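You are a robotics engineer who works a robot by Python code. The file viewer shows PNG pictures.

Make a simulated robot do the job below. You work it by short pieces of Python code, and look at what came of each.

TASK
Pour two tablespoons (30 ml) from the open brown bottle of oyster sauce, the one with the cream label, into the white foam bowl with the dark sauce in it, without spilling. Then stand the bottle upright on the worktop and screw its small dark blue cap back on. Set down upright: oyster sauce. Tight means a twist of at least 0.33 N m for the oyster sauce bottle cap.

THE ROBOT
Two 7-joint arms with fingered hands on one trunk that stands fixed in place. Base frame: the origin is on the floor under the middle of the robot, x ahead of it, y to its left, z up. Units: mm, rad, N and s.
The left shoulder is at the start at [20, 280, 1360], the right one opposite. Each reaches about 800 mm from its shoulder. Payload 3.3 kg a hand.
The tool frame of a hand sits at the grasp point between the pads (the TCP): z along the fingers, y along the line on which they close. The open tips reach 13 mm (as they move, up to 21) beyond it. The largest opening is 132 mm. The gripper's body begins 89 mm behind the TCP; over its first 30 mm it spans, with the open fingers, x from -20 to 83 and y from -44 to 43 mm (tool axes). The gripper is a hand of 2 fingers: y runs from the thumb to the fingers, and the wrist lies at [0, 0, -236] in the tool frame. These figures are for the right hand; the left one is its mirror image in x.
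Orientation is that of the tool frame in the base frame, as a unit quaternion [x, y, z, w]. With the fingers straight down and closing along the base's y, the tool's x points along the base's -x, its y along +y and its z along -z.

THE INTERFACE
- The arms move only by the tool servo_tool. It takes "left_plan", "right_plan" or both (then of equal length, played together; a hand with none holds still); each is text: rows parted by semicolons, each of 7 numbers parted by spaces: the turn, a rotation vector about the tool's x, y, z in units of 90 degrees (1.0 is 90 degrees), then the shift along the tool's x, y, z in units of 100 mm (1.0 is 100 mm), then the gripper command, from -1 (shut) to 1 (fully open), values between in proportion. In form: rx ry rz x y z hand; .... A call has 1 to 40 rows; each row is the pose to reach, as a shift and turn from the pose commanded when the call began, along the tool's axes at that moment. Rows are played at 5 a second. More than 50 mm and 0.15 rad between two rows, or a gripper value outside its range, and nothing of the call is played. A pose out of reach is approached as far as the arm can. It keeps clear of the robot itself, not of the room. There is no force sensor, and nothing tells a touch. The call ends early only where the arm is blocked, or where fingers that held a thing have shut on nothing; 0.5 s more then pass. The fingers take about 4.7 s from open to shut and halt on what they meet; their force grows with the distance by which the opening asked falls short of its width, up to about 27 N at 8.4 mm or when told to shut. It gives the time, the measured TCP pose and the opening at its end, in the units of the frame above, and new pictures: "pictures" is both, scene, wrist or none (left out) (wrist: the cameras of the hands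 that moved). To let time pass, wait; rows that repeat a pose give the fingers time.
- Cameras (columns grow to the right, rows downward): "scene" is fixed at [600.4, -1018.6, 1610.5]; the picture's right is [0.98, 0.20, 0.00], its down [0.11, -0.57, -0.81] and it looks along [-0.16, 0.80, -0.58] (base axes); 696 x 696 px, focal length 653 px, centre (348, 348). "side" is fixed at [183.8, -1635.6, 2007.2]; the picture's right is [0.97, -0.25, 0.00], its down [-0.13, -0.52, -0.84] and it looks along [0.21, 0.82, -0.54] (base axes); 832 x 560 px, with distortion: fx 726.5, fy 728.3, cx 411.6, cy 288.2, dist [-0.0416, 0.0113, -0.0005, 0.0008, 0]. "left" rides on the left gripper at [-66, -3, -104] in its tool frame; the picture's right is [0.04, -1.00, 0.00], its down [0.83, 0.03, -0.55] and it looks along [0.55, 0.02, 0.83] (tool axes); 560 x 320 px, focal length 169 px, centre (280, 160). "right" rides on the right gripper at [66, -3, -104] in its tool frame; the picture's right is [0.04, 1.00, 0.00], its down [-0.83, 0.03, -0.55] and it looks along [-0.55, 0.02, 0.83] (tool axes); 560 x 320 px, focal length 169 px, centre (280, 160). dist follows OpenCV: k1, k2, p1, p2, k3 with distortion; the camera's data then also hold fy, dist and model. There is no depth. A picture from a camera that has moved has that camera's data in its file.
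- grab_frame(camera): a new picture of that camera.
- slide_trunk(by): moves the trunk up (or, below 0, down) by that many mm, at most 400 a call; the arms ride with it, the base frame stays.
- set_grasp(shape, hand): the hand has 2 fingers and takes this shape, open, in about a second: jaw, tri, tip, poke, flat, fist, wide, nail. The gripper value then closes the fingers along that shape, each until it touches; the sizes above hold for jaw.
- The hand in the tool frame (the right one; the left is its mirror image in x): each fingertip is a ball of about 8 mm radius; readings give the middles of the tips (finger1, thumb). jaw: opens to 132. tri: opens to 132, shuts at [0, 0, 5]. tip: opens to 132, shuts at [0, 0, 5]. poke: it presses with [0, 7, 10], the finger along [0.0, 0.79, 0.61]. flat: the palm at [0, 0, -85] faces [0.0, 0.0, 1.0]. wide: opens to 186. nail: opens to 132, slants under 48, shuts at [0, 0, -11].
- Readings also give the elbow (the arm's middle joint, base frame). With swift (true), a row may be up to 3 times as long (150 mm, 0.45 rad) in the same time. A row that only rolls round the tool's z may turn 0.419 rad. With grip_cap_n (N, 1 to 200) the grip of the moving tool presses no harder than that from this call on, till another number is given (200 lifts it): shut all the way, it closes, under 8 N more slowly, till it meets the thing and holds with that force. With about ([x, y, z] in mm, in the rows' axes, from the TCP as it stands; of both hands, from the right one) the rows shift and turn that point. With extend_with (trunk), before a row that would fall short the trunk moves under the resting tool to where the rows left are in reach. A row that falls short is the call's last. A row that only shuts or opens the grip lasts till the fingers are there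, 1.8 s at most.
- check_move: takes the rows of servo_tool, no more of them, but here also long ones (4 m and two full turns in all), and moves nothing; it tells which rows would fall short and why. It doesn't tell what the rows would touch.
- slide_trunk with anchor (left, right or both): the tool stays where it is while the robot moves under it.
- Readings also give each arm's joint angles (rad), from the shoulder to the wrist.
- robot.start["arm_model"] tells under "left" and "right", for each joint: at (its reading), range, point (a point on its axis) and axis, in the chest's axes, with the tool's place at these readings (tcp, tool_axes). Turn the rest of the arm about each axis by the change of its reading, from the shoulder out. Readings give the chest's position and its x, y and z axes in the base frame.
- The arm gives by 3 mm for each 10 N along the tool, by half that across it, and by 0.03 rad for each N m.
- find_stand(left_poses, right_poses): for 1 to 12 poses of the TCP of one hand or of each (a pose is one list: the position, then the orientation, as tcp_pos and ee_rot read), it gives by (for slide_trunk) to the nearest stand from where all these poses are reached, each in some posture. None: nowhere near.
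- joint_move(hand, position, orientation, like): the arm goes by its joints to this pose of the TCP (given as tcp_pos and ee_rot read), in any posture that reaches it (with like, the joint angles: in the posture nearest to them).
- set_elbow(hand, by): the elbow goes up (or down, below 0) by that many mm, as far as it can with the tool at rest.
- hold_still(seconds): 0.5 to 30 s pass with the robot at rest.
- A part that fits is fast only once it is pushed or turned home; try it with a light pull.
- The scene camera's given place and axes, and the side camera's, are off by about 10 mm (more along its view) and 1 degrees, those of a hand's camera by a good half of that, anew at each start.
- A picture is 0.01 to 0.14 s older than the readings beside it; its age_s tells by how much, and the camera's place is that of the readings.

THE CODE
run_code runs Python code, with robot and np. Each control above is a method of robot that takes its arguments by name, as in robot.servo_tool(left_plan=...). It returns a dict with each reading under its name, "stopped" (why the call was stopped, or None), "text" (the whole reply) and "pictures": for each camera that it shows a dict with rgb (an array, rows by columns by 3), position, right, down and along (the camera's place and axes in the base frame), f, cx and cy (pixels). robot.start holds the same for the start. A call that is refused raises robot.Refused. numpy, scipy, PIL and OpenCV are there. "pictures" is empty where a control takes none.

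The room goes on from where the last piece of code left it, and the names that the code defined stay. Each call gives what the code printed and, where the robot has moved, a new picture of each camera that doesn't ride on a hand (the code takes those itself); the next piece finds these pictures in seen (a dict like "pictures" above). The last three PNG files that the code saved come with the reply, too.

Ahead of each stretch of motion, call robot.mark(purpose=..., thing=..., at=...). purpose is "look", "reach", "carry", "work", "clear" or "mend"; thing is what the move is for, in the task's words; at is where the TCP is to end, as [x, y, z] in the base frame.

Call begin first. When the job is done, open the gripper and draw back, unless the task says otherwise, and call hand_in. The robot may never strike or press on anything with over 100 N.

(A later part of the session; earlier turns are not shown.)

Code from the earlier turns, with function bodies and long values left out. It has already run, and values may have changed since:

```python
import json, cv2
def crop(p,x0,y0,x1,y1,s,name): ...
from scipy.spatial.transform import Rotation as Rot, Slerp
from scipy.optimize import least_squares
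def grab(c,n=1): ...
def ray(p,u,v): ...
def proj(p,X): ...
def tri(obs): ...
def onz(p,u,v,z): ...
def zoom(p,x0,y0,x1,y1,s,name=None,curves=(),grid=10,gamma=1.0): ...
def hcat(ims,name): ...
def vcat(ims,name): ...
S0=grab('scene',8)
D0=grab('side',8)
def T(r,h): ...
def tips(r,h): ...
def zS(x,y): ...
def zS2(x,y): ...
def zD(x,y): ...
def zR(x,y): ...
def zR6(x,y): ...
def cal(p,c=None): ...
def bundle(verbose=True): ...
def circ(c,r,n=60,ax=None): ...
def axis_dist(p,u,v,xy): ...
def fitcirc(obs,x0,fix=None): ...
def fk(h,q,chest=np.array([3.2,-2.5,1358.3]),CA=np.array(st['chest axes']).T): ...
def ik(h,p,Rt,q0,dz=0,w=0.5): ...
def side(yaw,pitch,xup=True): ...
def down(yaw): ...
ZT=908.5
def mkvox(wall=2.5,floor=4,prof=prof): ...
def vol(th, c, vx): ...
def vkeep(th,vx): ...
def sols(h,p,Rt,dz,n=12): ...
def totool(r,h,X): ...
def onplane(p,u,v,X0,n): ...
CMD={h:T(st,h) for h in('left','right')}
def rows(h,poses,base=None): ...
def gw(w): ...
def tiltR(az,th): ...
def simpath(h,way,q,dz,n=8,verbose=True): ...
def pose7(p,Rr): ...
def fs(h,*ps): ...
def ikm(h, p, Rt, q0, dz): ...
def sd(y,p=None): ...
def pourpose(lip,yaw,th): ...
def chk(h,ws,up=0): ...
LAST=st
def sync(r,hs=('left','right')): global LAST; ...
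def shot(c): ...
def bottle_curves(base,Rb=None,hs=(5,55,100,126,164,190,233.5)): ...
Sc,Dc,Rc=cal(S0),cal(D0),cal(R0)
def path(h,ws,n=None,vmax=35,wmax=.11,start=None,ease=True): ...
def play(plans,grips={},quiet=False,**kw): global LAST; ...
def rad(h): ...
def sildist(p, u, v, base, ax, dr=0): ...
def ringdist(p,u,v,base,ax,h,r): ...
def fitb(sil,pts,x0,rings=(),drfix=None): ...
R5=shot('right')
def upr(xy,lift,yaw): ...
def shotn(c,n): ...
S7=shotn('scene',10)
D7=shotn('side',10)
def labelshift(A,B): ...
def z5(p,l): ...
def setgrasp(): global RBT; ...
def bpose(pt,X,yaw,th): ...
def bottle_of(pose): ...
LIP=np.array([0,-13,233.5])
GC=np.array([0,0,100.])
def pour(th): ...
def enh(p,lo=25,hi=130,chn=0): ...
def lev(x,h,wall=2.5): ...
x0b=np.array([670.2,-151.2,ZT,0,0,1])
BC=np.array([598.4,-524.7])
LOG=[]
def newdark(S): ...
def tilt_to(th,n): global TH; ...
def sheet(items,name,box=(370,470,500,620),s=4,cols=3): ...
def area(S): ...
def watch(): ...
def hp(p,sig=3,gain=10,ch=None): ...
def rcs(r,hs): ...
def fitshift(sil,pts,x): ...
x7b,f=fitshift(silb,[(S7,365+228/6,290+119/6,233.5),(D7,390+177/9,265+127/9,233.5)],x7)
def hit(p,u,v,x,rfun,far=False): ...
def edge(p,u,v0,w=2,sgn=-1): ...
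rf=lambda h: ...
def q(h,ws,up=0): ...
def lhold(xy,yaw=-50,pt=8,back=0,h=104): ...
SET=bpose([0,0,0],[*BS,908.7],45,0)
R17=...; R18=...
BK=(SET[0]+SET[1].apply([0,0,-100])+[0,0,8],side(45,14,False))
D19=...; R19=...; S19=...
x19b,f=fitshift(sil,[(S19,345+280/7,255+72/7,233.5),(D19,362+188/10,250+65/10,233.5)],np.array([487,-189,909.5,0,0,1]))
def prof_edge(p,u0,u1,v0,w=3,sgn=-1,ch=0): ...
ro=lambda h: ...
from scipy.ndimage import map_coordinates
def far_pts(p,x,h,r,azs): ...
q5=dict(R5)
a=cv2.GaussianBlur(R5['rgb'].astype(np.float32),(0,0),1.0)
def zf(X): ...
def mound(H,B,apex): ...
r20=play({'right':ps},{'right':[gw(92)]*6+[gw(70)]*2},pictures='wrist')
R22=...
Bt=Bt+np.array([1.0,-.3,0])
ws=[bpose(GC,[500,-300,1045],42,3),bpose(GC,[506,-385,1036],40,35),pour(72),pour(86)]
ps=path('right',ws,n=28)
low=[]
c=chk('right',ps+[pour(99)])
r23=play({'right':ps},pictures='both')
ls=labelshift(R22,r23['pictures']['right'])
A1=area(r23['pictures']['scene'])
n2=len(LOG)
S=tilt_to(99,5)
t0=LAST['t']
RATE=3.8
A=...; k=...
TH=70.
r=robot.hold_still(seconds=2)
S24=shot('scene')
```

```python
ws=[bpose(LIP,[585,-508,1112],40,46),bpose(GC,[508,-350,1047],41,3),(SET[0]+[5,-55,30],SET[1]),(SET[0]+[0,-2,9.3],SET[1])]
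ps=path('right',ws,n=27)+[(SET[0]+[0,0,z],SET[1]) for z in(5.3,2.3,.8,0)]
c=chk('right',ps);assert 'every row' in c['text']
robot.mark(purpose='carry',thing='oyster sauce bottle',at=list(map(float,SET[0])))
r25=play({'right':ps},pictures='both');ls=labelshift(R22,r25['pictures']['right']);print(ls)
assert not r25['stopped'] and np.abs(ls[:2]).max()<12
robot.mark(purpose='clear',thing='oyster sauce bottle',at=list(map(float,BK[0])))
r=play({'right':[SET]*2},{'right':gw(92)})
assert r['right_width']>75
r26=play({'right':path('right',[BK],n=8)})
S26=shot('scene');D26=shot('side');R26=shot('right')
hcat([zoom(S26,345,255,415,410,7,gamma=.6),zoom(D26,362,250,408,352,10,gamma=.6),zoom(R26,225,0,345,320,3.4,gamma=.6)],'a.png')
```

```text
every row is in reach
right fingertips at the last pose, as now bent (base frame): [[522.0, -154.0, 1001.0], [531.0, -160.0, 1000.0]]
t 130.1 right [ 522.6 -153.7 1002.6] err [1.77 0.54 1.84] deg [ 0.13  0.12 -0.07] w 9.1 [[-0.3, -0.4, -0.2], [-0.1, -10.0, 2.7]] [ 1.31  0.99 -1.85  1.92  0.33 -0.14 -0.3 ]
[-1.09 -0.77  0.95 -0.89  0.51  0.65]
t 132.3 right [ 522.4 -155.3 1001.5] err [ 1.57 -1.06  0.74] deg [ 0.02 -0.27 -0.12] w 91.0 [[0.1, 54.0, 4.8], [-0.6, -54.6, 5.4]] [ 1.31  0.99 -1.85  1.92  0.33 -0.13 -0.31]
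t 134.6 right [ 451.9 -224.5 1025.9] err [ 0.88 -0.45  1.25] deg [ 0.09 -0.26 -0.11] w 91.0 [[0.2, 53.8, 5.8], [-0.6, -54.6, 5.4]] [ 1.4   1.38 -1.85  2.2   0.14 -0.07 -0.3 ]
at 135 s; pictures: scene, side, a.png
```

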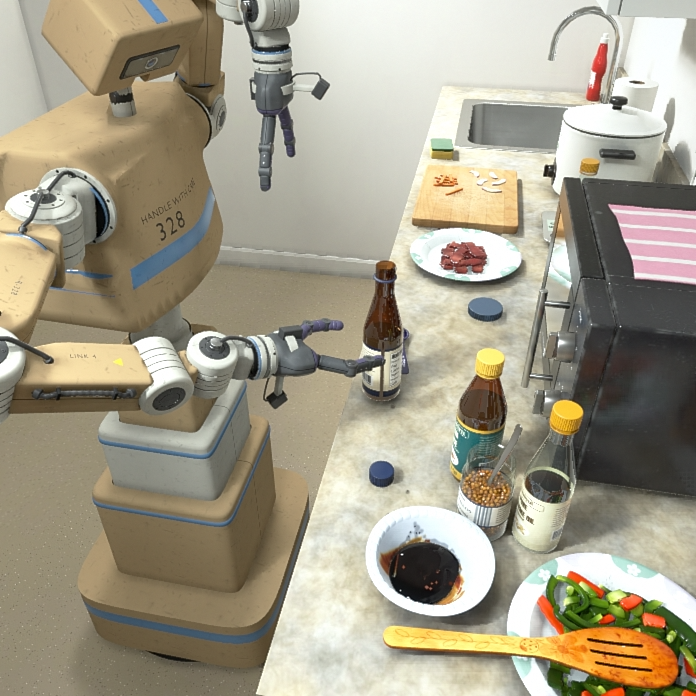

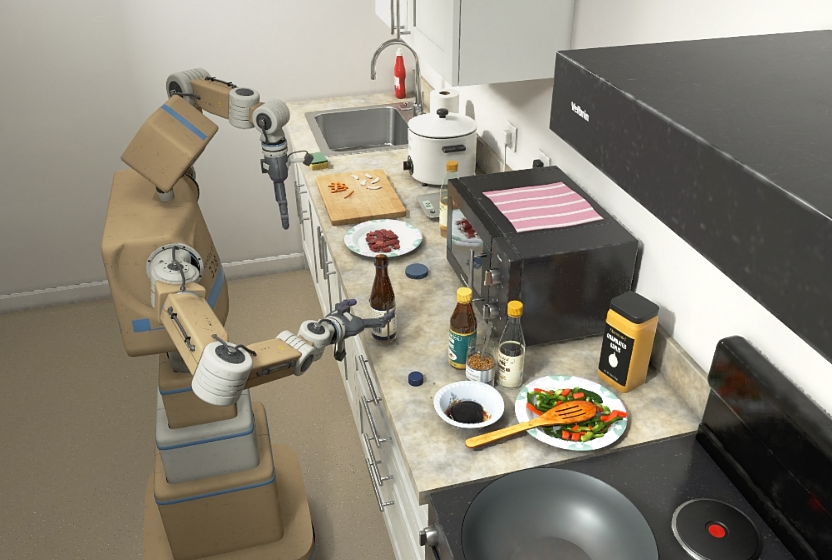

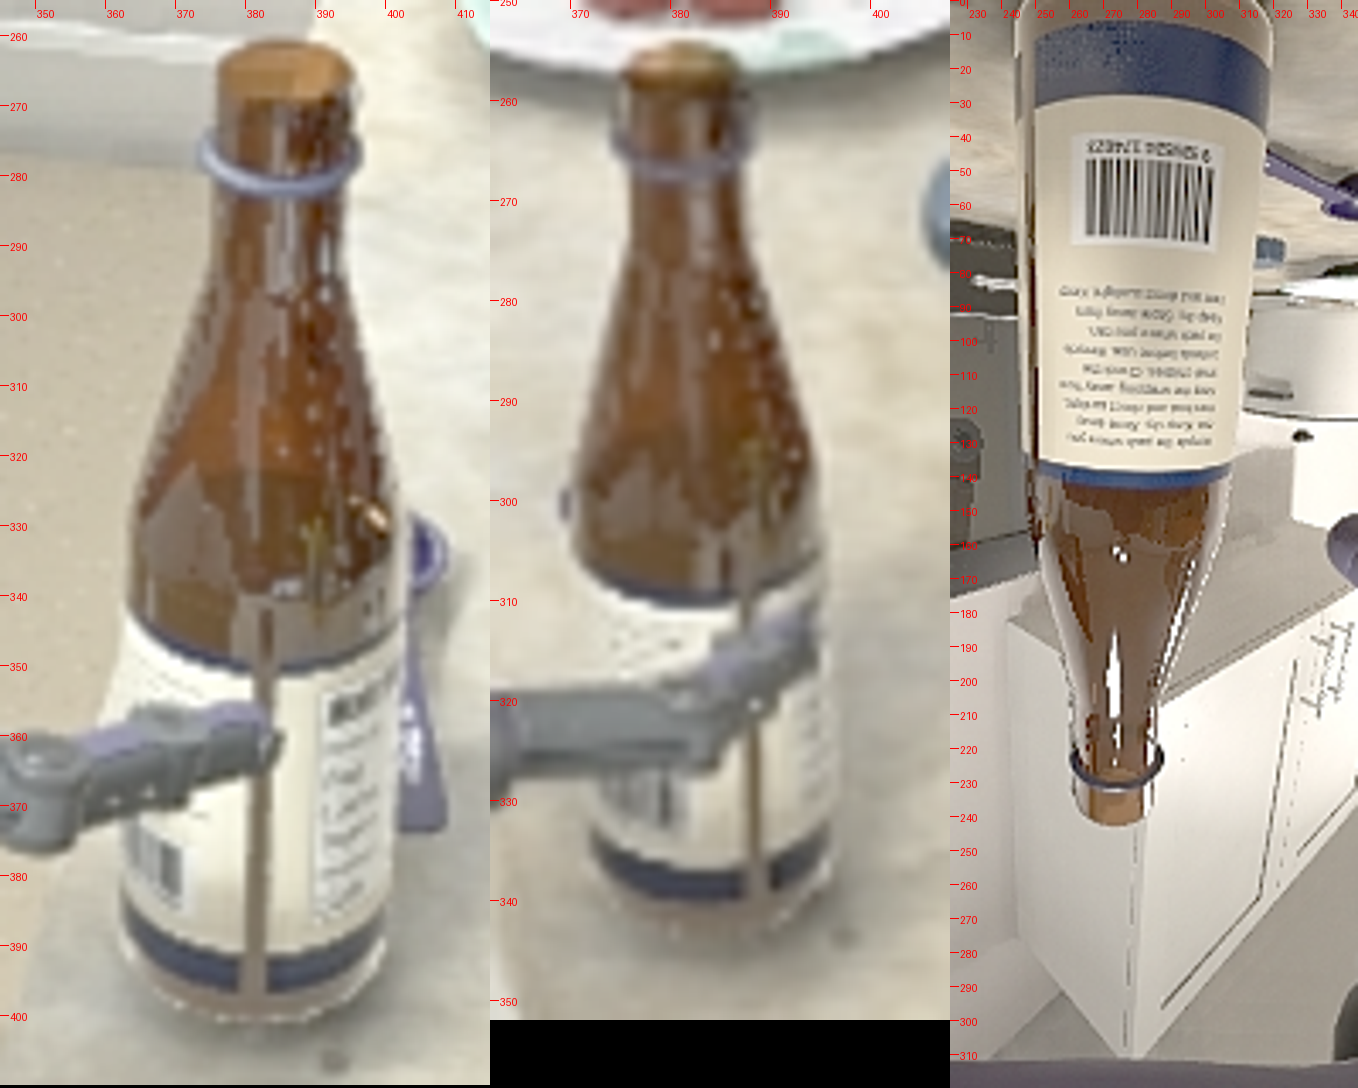

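```python
S26=shotn('scene',8);D26=shotn('side',8);R26=shotn('right',4)
def imshift(A,B,box):
    x0,y0,x1,y1=box;a=cv2.cvtColor(A['rgb'][y0:y1,x0:x1],cv2.COLOR_RGB2GRAY).astype(np.float32);b=cv2.cvtColor(B['rgb'][y0:y1,x0:x1],cv2.COLOR_RGB2GRAY).astype(np.float32)
    return cv2.findTransformECC(a,b,np.eye(2,3,dtype=np.float32),cv2.MOTION_TRANSLATION,(3,100,1e-6),None,1)[1][:,2]
sh=imshift(S19,S26,(360,375,401,402));print('shift',sh,imshift(S19,S26,(360,342,402,354)))
x26=x19b.copy();x26[:3]+=onz(Sc,381+sh[0],390+sh[1],915)-onz(Sc,381,390,915);print(x26)
for nm,p,far in[('S',S26,(382,386,322)),('S',S26,(376,379,322)),('D',D26,(382,386,292.5))]:
    e=prof_edge(p,*far,w=2);print(nm,e,hit(p,*e,x26,rf,True))
d=np.clip(128+3*(S26['rgb'].astype(float)-S0['rgb']*S26['rgb'][420:470,400:440].mean()/S0['rgb'][420:470,400:440].mean()),0,255).astype(np.uint8)
hcat([zoom(S26,320,370,520,640,4),zoom(dict(S26,rgb=d),320,370,520,640,4)],'a.png')
vcat([zoom(enh(R19,10,50,1),240,135,315,180,10),zoom(enh(R26,10,50,1),240,135,315,180,10)],'b.png')
def handpts(w,left=False):
    o=w/2+8;pj=min(58,40+w*.26);out=[]
    for s in(-1,1):
        out+=[(p,9) for p in np.linspace([0,s*o,5],[0,s*pj,-46],5)]+[(p,12) for p in np.linspace([0,s*pj,-46],[0,s*24,-89],4)]
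        out+=[(np.array([0,s*24,-110]),25),(np.array([(-1 if left else 1)*68,s*10,-104]),18),(np.array([(1 if left else -1)*38,0,-115+s*15]),12)]
    out+=[(np.array([0,0,z]),45) for z in(-160,-200,-236)]
    return np.array([p for p,r in out]),np.array([r for p,r in out])
OBST={'oyster':(x26[:2],lambda z:np.interp(z-ZT,[0,121,188,236,240],[31,31,15,17,-300])),'hoisin':(np.array([644,-344]),lambda z:np.interp(z-ZT,[0,125,180,210,225],[35,35,18,18,-300])),'jar':(onz(Sc,484,520,ZT)[:2],lambda z:np.interp(z-ZT,[0,125,145],[34,34,-300])),'bowl':(BC,lambda z:np.interp(z-ZT,[0,40,55,65],[48,77,77,-300]))}
def clear(ps,w,left=False):
    H,rr=handpts(w,left);out={}
    for nm,(c,f) in OBST.items():
        out[nm]=round(min(np.min(np.linalg.norm((p+Rr.apply(H))[:,:2]-c,axis=1)-rr-f((p+Rr.apply(H))[:,2]-rr*.7)) for p,Rr in ps))
    return out
CAP=np.array([519,-379.])
OC=(np.array([*CAP,962]),down(135))
ps=path('right',[([448,-290,1020],side(35,45,False)*Rot.from_euler('z',-35,degrees=True)),([495,-362,995],side(20,80,False)*Rot.from_euler('z',-95,degrees=True)),OC],wmax=.12)
print(len(ps),clear(ps,91),OBST['jar'][0]);chk('right',ps+[(np.array([*CAP,922]),down(135))]);
```

```text
shift [0.66 0.55] [0.6  0.56]
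[ 489.19 -189.13  908.76   -0.      0.      1.  ]
S (384.0, np.float64(322.05555555555554)) [117.5   96.32]
S (377.5, np.float64(322.11475409836066)) [118.3  118.57]
D (384.0, np.float64(292.375)) [117.05  71.1 ]
21 {'oyster': 32, 'hoisin': 37, 'jar': 89, 'bowl': 73} [ 663.21 -424.46]
every row is in reach
right fingertips at the last pose, as now bent (base frame): [[482.0, -417.0, 916.0], [559.0, -341.0, 917.0]]
at 135 s; pictures: scene, side, a.png, b.png
```

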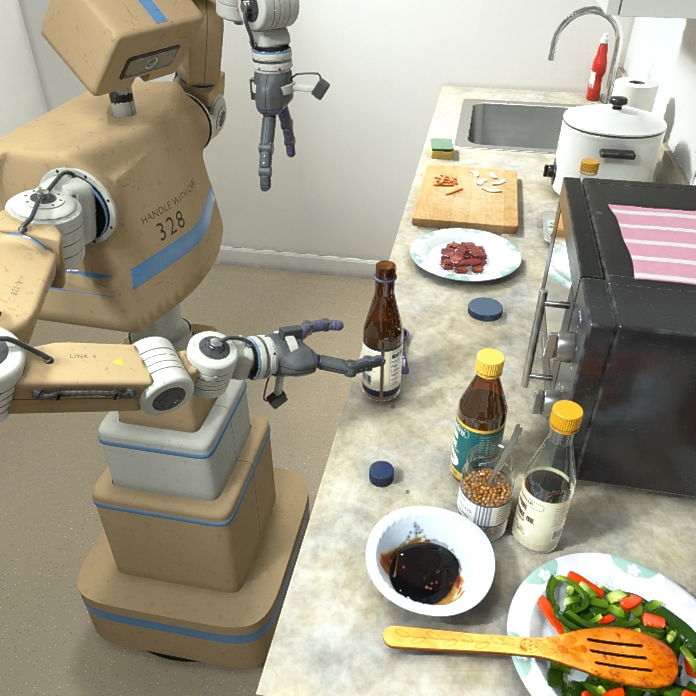

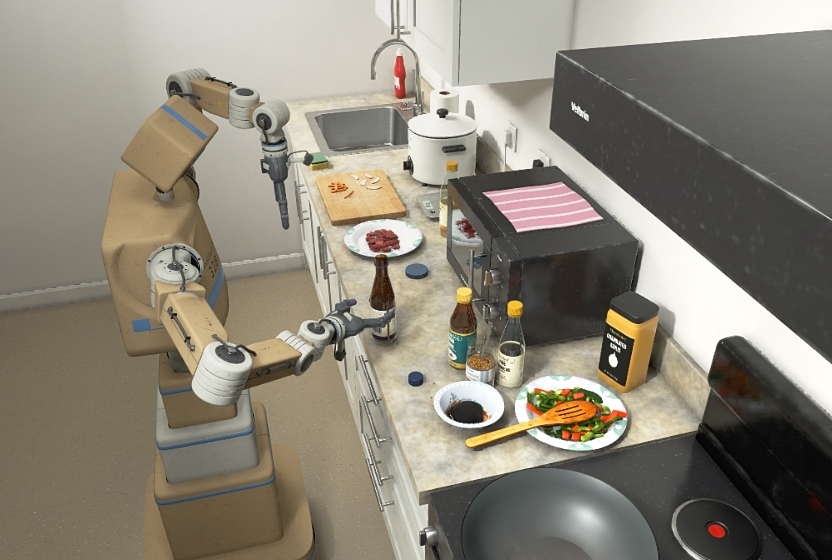

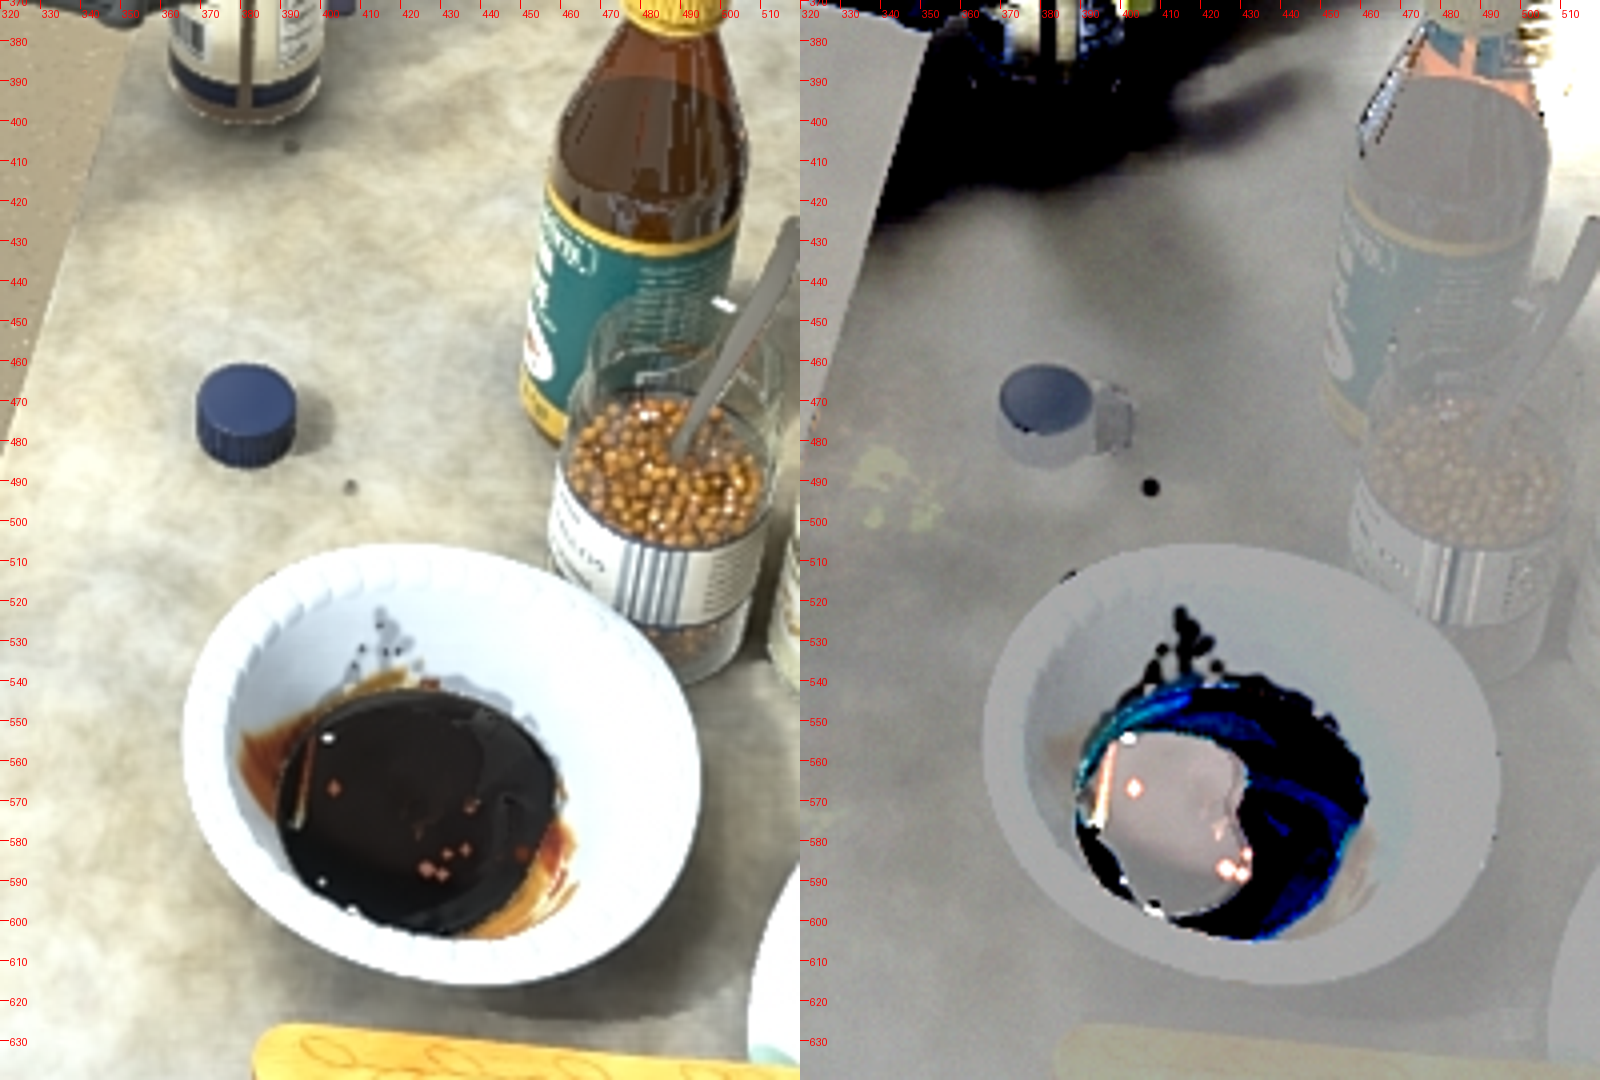

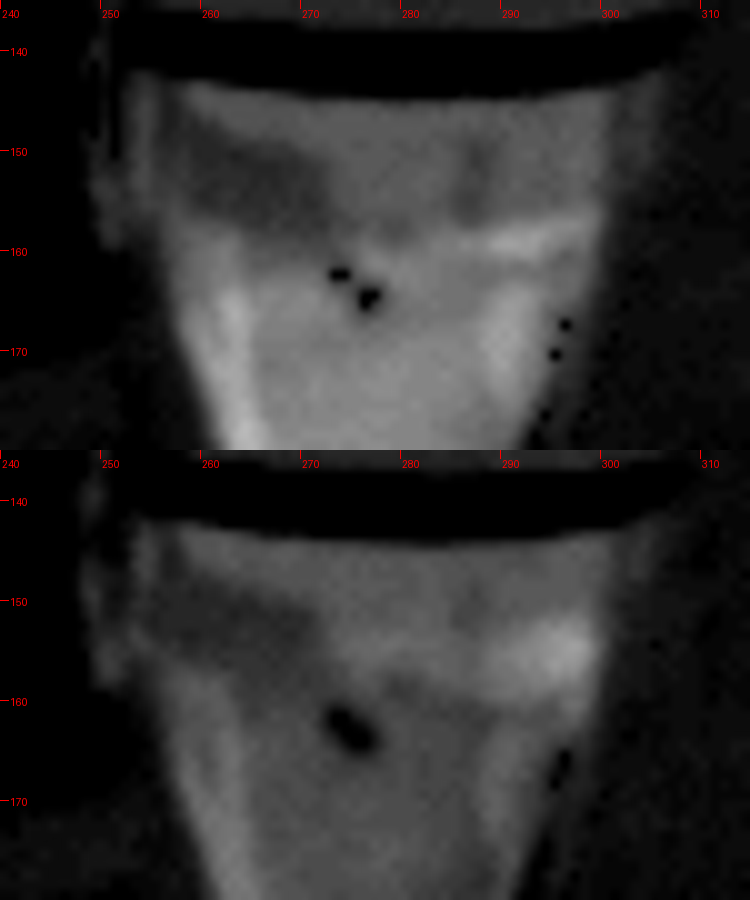

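```python
robot.mark(purpose='reach',thing='small dark blue cap',at=[*map(float,CAP),924])
r27=play({'right':ps},{'right':gw(50)})
R27=shotn('right',3);S27=shot('scene');D27=shot('side')
cs=[circ([*CAP,925.6],16.3),circ([*CAP,909],16.3)]
hcat([zoom(cal(R27),230,80,330,190,8,None,cs,gamma=.6),zoom(cal(S27),345,410,420,500,9,None,cs+[tips(r27,'right')],gamma=.6)],'a.png')
zoom(R27,0,0,560,320,2,'b.png',grid=20)
```

```text
t 140.0 right [ 521.  -378.6  962.3] err [2.  0.4 0.3] deg [-0.   -0.    0.08] w 50.5 [[-0.1, 32.7, 5.4], [-0.1, -34.0, 3.8]] [ 1.95  0.32 -2.46  0.79 -1.24  0.77 -1.91]
at 140 s; pictures: scene, side, a.png, b.png
```

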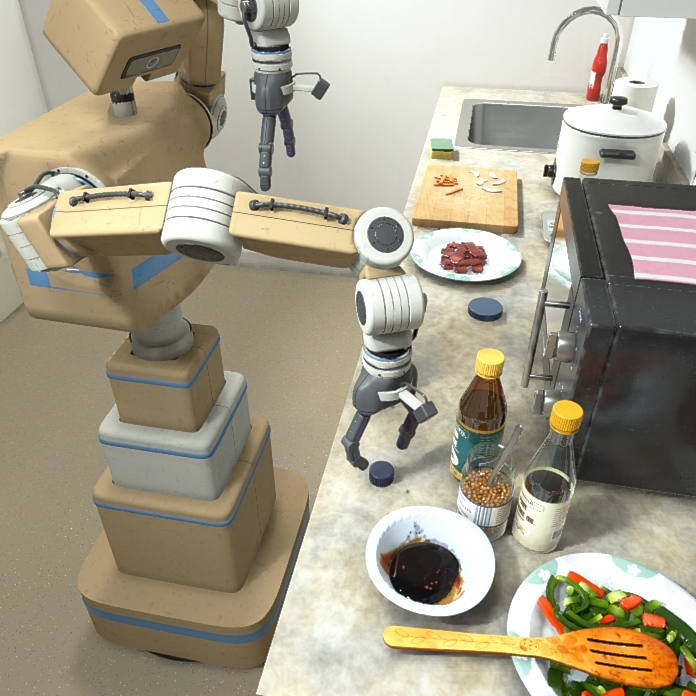

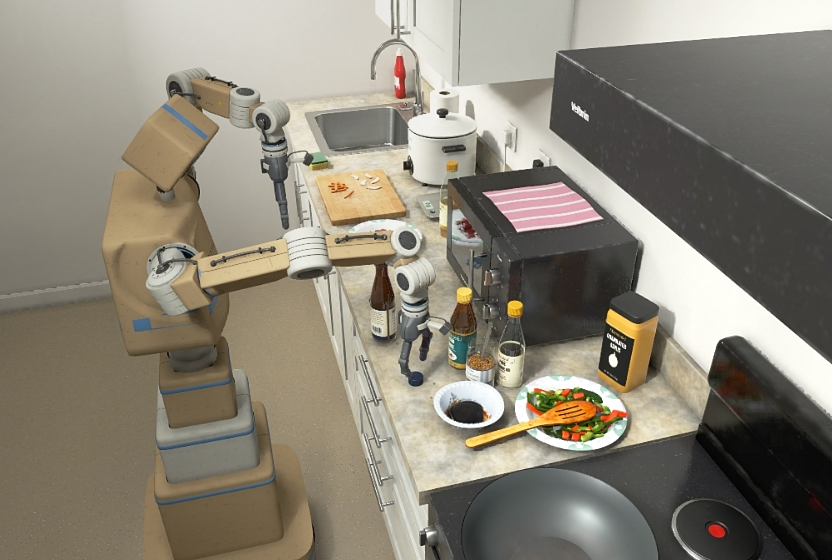

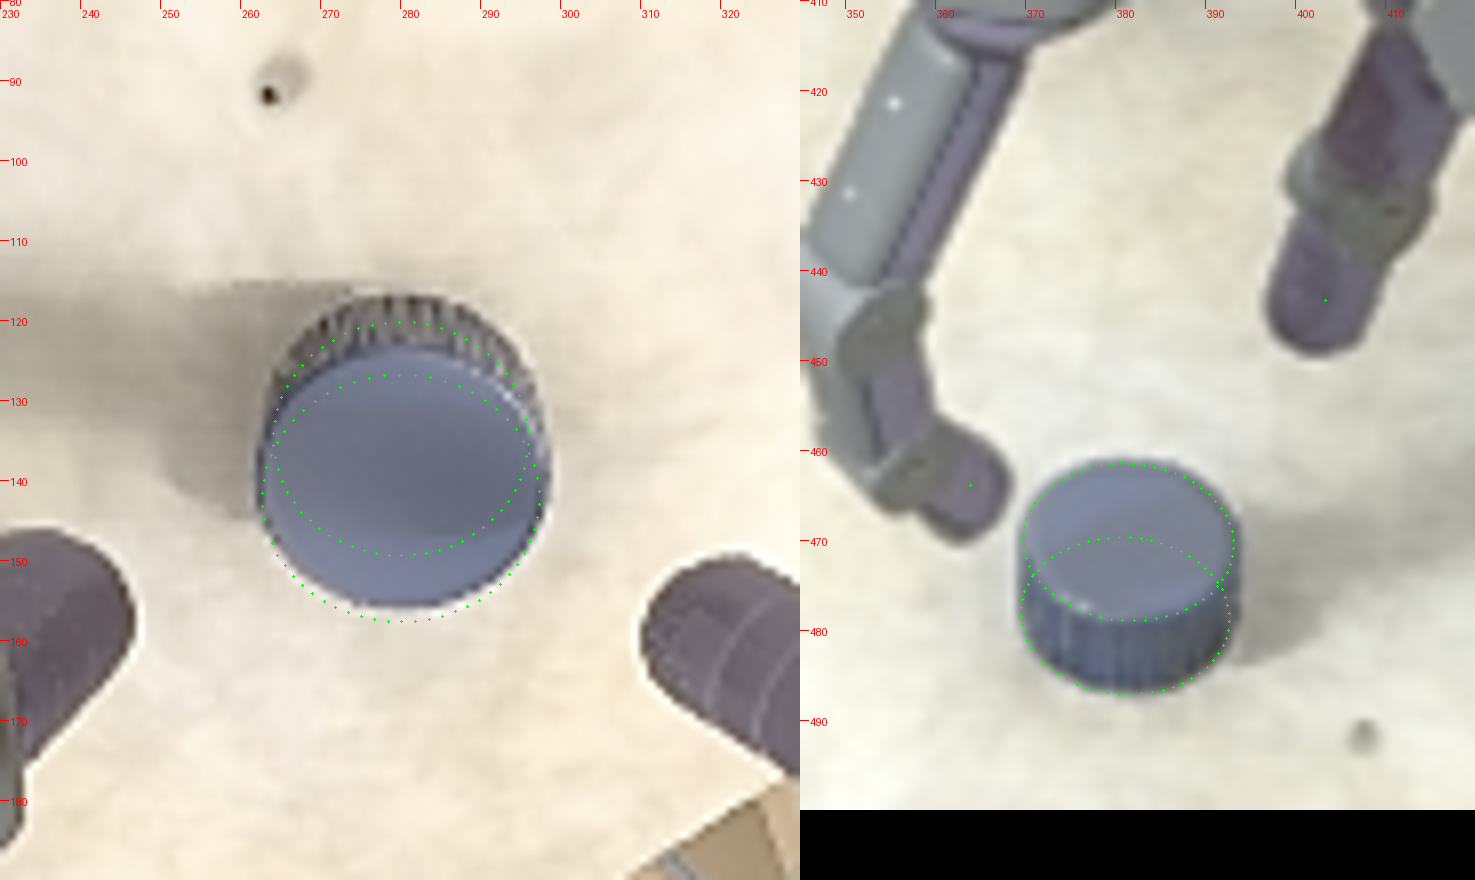

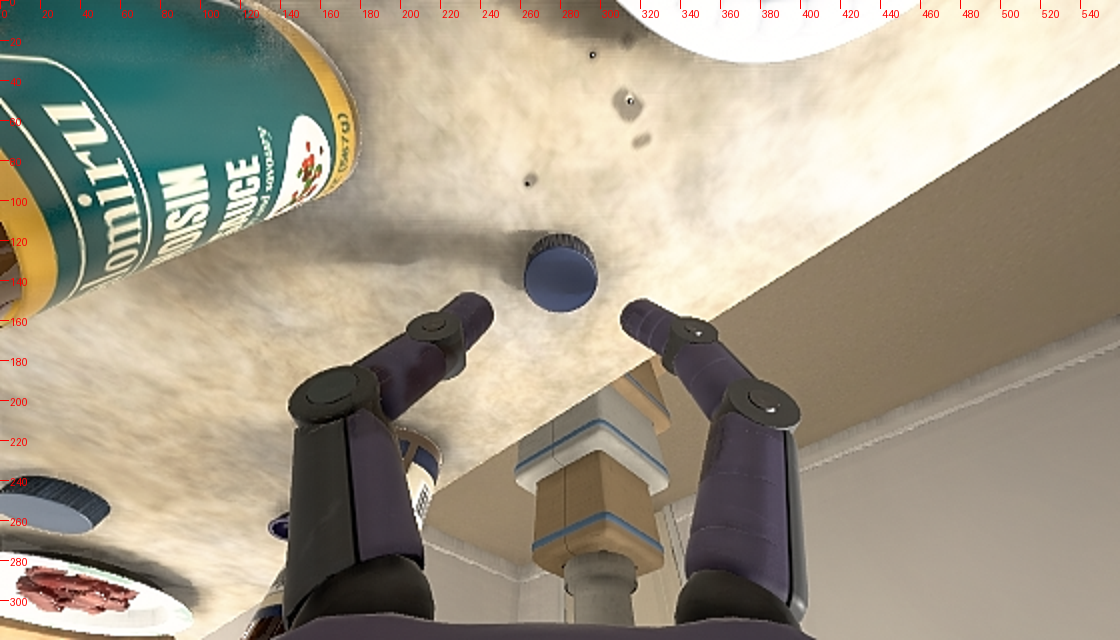

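```python
def capfit(obs,x0,H=17,fixr=None,tilt=False,zprior=None):
    # silhouette fit of a cylinder; x = top centre, radius
    def res(x):
        ax=Rot.from_rotvec([x[4],x[5],0]);r=[]
        for p,uv in obs:
            hull=cv2.convexHull(proj(cal(p),np.vstack([circ(x[:3]+ax.apply([0,0,-.8]),x[3],120,ax),circ(x[:3],x[3]-.8,120,ax),circ(x[:3]+ax.apply([0,0,-H]),x[3],120,ax)])).astype(np.float32))
            r+=[cv2.pointPolygonTest(hull,(float(u),float(v)),True) for u,v in uv]
        r+=[x[4]*(1 if tilt else 1e3),x[5]*(1 if tilt else 1e3)]
        if fixr:r.append((x[3]-fixr)*10)
        if zprior:r.append((x[2]-zprior)/1.)
        return np.array(r)
    x0=np.r_[x0,0,0];st_=np.array([.05,.05,.05,.05,.002,.002])
    jac=lambda x:np.array([(res(x+d)-res(x-d))/(2*d.sum()) for d in np.diag(st_)]).T
    s=least_squares(res,x0,jac);return s.x,s.fun
uvR=[(230+x/8,80+y/8) for x,y in [(254,478),(551,475),(403,609),(403,294),(295,568),(510,566),(290,350),(515,350)]]
uvS=[(345+(x-800)/9,410+y/9) for x,y in [(1017,545),(1241,550),(1128,458),(1132,696),(1018,620),(1240,625),(1050,480),(1210,486)]]
xc,f=capfit([(R27,uvR),(S27,uvS)],[519,-379,925.6,17],zprior=926);print(xc,f)
xc2,f=capfit([(R27,uvR)],[519,-379,925.6,17],zprior=926);print(xc2,totool(r27,'right',xc2[:3]))
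print(proj(cal(R27),tips(r27,'right')))
GP=(np.array([519.0,-380.4,924.5]),down(135))
r28=play({'right':path('right',[GP],n=6)},{'right':gw(45)})
R28=shotn('right',3);S28=shot('scene')
cs=[circ(xc2[:3],17),circ(xc2[:3]-[0,0,17],17),tips(r28,'right')]
hcat([zoom(cal(R28),225,110,335,200,8,None,cs,gamma=.6),zoom(cal(S28),345,420,420,510,9,None,cs,gamma=.6)],'a.png')
```

```text
[ 520.27 -380.44  926.34   17.37   -0.     -0.  ] [-0.05  0.01  0.87 -0.68  0.57  0.79 -0.31 -0.27 -0.61  0.71 -1.    1.17 -0.29  0.38 -1.18 -0.43 -0.   -0.01  0.34]
[ 520.79 -380.85  926.     17.27    0.      0.  ] [ 1.44  1.74 36.3 ]
[[319.4  162.01]
 [234.03 160.03]]
t 141.6 right [ 520.3 -378.8  924.3] err [ 1.3  1.6 -0.2] deg [-0.   -0.    0.08] w 45.4 [[0.3, 31.2, 4.6], [-0.1, -30.6, 5.9]] [ 1.88  0.35 -2.41  0.81 -1.18  0.69 -1.87]
at 142 s; pictures: scene, side, a.png
```

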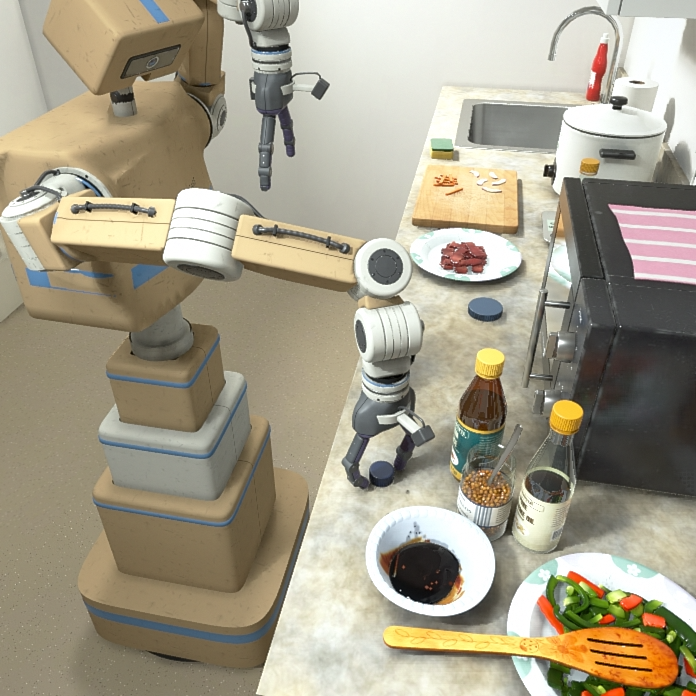

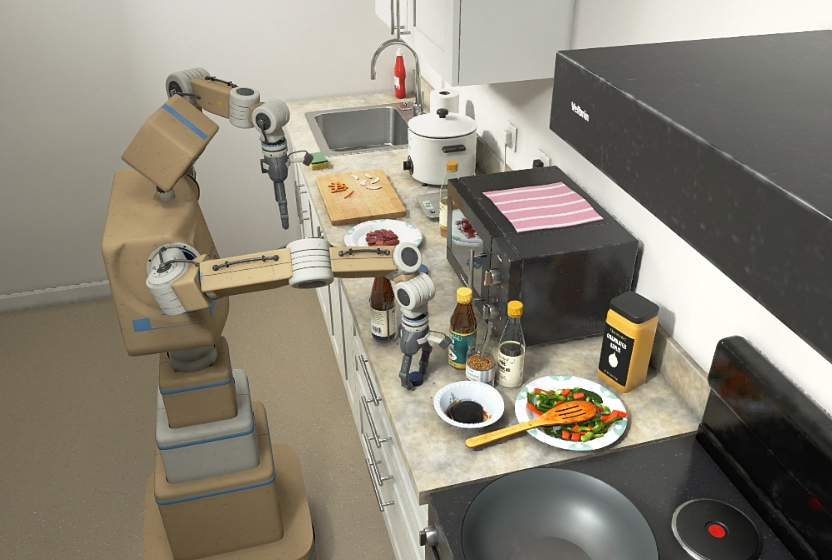

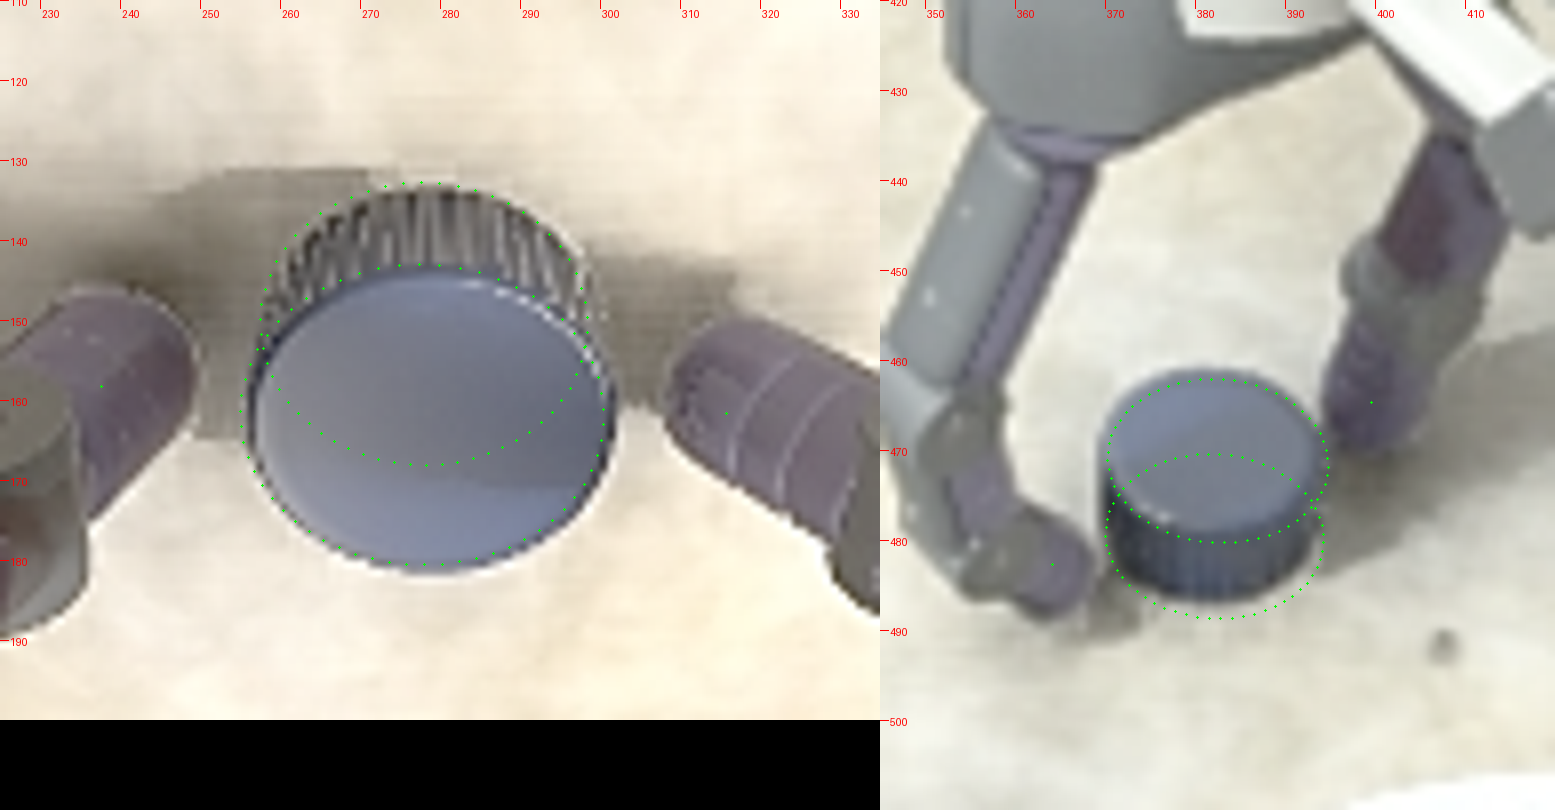

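```python
GP=(GP[0]+GP[1].apply([1.0,1.2,0.8]),GP[1])
r29=play({'right':[GP,GP]},{'right':[gw(42),-1.]})
R29=shot('right');S29=shot('scene')
cs=[circ(xc2[:3],17),circ(xc2[:3]-[0,0,17],17),tips(r29,'right')]
hcat([zoom(cal(R29),225,110,335,200,8,None,cs,gamma=.6),zoom(cal(S29),345,420,420,510,9,None,cs,gamma=.6)],'a.png')
```

```text
t 142.7 right [ 520.1 -381.   922.8] err [ 1.24  0.96 -0.9 ] deg [-0.   -0.    0.08] w 33.7 [[-0.3, 20.4, 2.9], [0.0, -22.1, 2.9]] [ 1.87  0.35 -2.42  0.81 -1.18  0.69 -1.87]
at 143 s; pictures: scene, side, a.png
```

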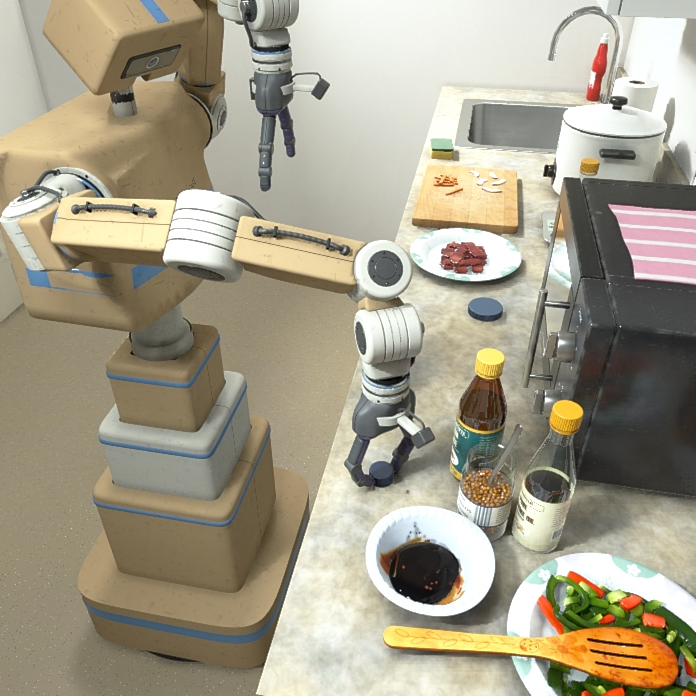

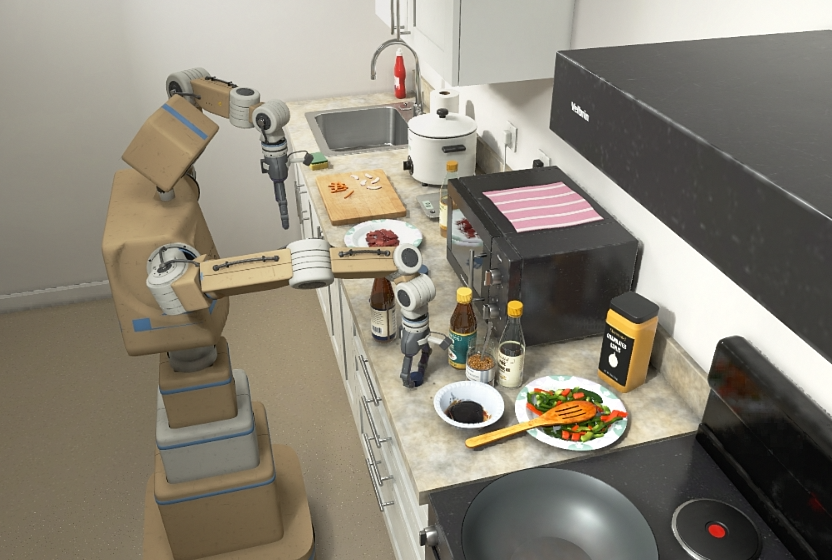

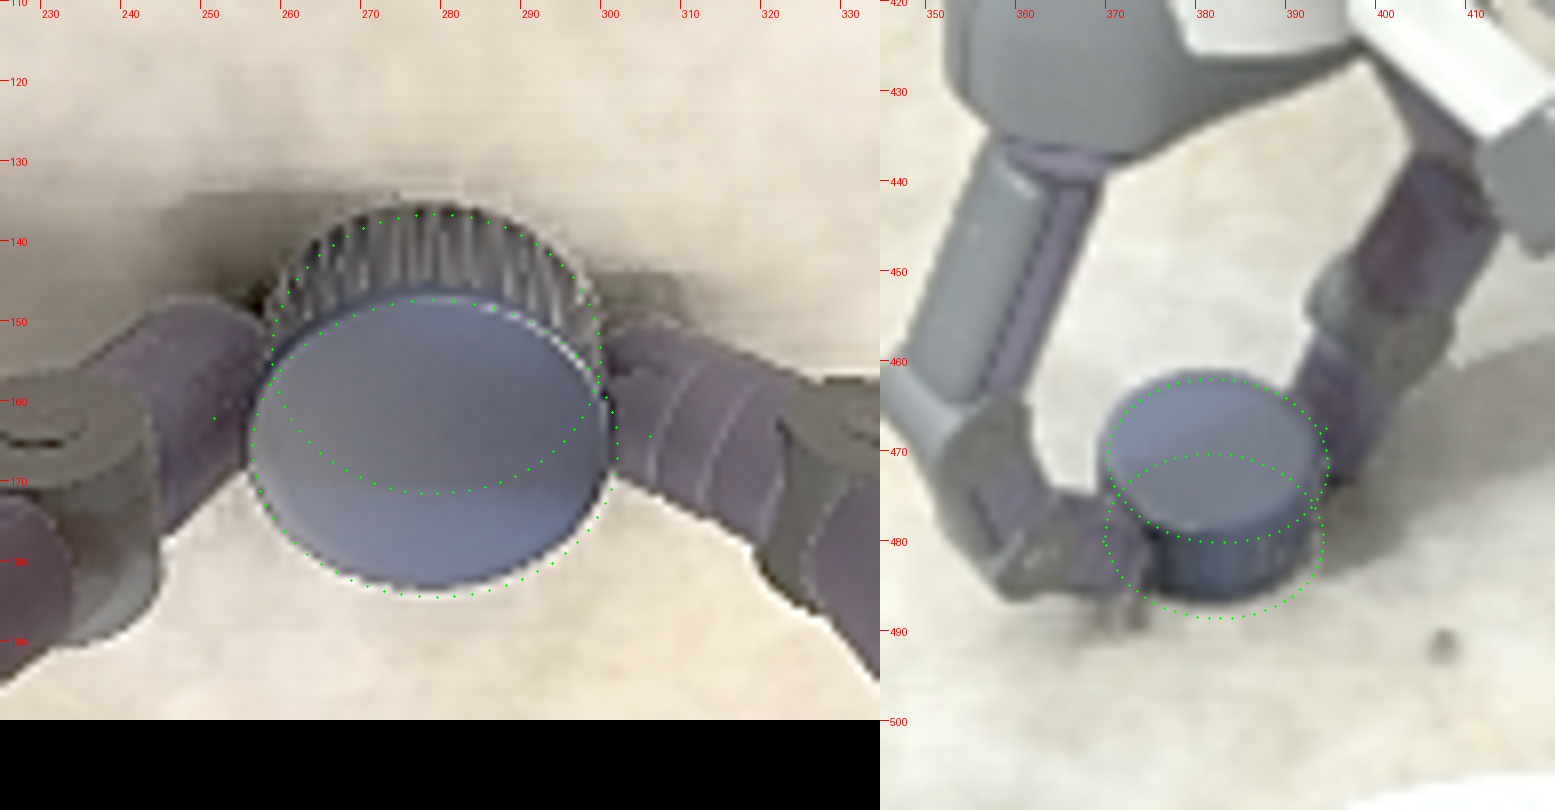

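```python
robot.mark(purpose='carry',thing='small dark blue cap',at=[float(x26[0]),float(x26[1]),1165.])
r30=robot.slide_trunk(by=72);print(r30['text'])
old=dict(CMD);sync(r30)
print(CMD['right'][0]-old['right'][0])
R30=shot('right');S30=shot('scene')
hcat([zoom(R30,225,110,335,200,8,gamma=.6),zoom(S30,345,390,420,480,9,gamma=.6)],'a.png')
CMD['right']=(CMD['right'][0],down(135))
BX=x26[:2]
pl=path('left',[lhold(BX,-55,14,back=135,h=135),lhold(BX,-55,9,back=75,h=110)],n=30)
pr=path('right',[([492,-335,1110],down(165)),([480,-265,1166],down(190)),([*BX,1168],down(205))],n=30)
print(clear(pl,100,True),clear(pr[:20],34))
print(robot.check_move(left_plan=rows('left',[(*p,1) for p in pl+[lhold(BX,-55,8)]]),right_plan=rows('right',[(*p,-1) for p in pr+[pr[-1]]]))['text'])
print(max((a[1].inv()*b[1]).magnitude() for a,b in zip(pl,pl[1:])),max(np.linalg.norm(a[0]-b[0]) for a,b in zip(pl,pl[1:])))
H,rr=handpts(132,True)
for p,Rr in pl[::3]:
    X=p+Rr.apply(H);i=np.argmin(X[:,2]-rr);print(p,Rr.apply([0,0,1]),X[i]-[0,0,rr[i]])
```

```text
t: 144.1
left_tcp_pos: [283.4, -13.6, 1281.9]
left_ee_rot: [0.0, 1.0, 0.001, -0.002]
left_width: 132.0
left_shape: jaw
left_fingertips: [[0.4, 74.1, 5.5], [0.1, -74.6, 5.0]]
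left_joint angles: [2.913, -0.23, -2.22, 1.415, -0.316, 1.393, -0.942]
left_elbow: [101.6, 194.1, 1537.8]
right_tcp_pos: [520.3, -382.9, 994.1]
right_ee_rot: [0.924, -0.382, 0.0, 0.0]
right_width: 33.7
right_shape: jaw
right_fingertips: [[-0.3, 20.4, 2.9], [0.0, -22.1, 2.9]]
right_joint angles: [1.895, 0.332, -2.543, 0.859, -1.044, 0.768, -1.763]
right_elbow: [294.2, -360.0, 1336.9]
trunk travel left (down, up): [-553.0, 208.0]
chest position: [7.3, -2.2, 1270.3]
chest axes: [[0.9999, 0.0, -0.014], [0.0, 1.0, 0.0016], [0.014, -0.0016, 0.9999]]
[ 1.44 -0.94 70.4 ]
{'oyster': 22, 'hoisin': 195, 'jar': 276, 'bowl': 392} {'oyster': 57, 'hoisin': 44, 'jar': 92, 'bowl': 377}
every row is in reach
left fingertips at the last pose, as now bent (base frame): [[458.0, -271.0, 1007.0], [580.0, -186.0, 1008.0]]
right fingertips at the last pose, as now bent (base frame): [[498.0, -207.0, 1166.0], [480.0, -168.0, 1166.0]]
0.12399325429200106 25.18851432529689
[ 283.42  -13.61 1281.81] [-0.01 -0.01 -1.  ] [ 282.     60.31 1266.91]
[ 285.66  -14.66 1278.17] [-0.06 -0.15 -0.99] [ 270.14   56.32 1254.26]
[ 293.89  -18.76 1266.05] [-0.09 -0.35 -0.93] [ 257.79   41.25 1232.62]
[ 307.45  -25.95 1246.68] [-0.04 -0.54 -0.84] [ 253.12   15.17 1208.39]
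[ 325.57  -36.27 1221.17] [ 0.06 -0.68 -0.73] [ 259.4   -18.89 1183.54]
[ 347.5   -49.72 1190.66] [ 0.2  -0.77 -0.61] [ 277.37  -56.14 1158.38]
[ 372.47  -66.34 1156.27] [ 0.34 -0.8  -0.49] [ 326.82   49.34 1129.74]
[ 399.73  -86.15 1119.13] [ 0.46 -0.8  -0.39] [ 334.4    17.48 1078.03]
[ 428.53 -109.16 1080.37] [ 0.54 -0.79 -0.28] [ 353.73  -16.08 1026.59]
[ 461.6  -148.7  1037.59] [ 0.56 -0.8  -0.18] [403.85 -49.04 971.93]
at 144 s; pictures: scene, side, a.png
```

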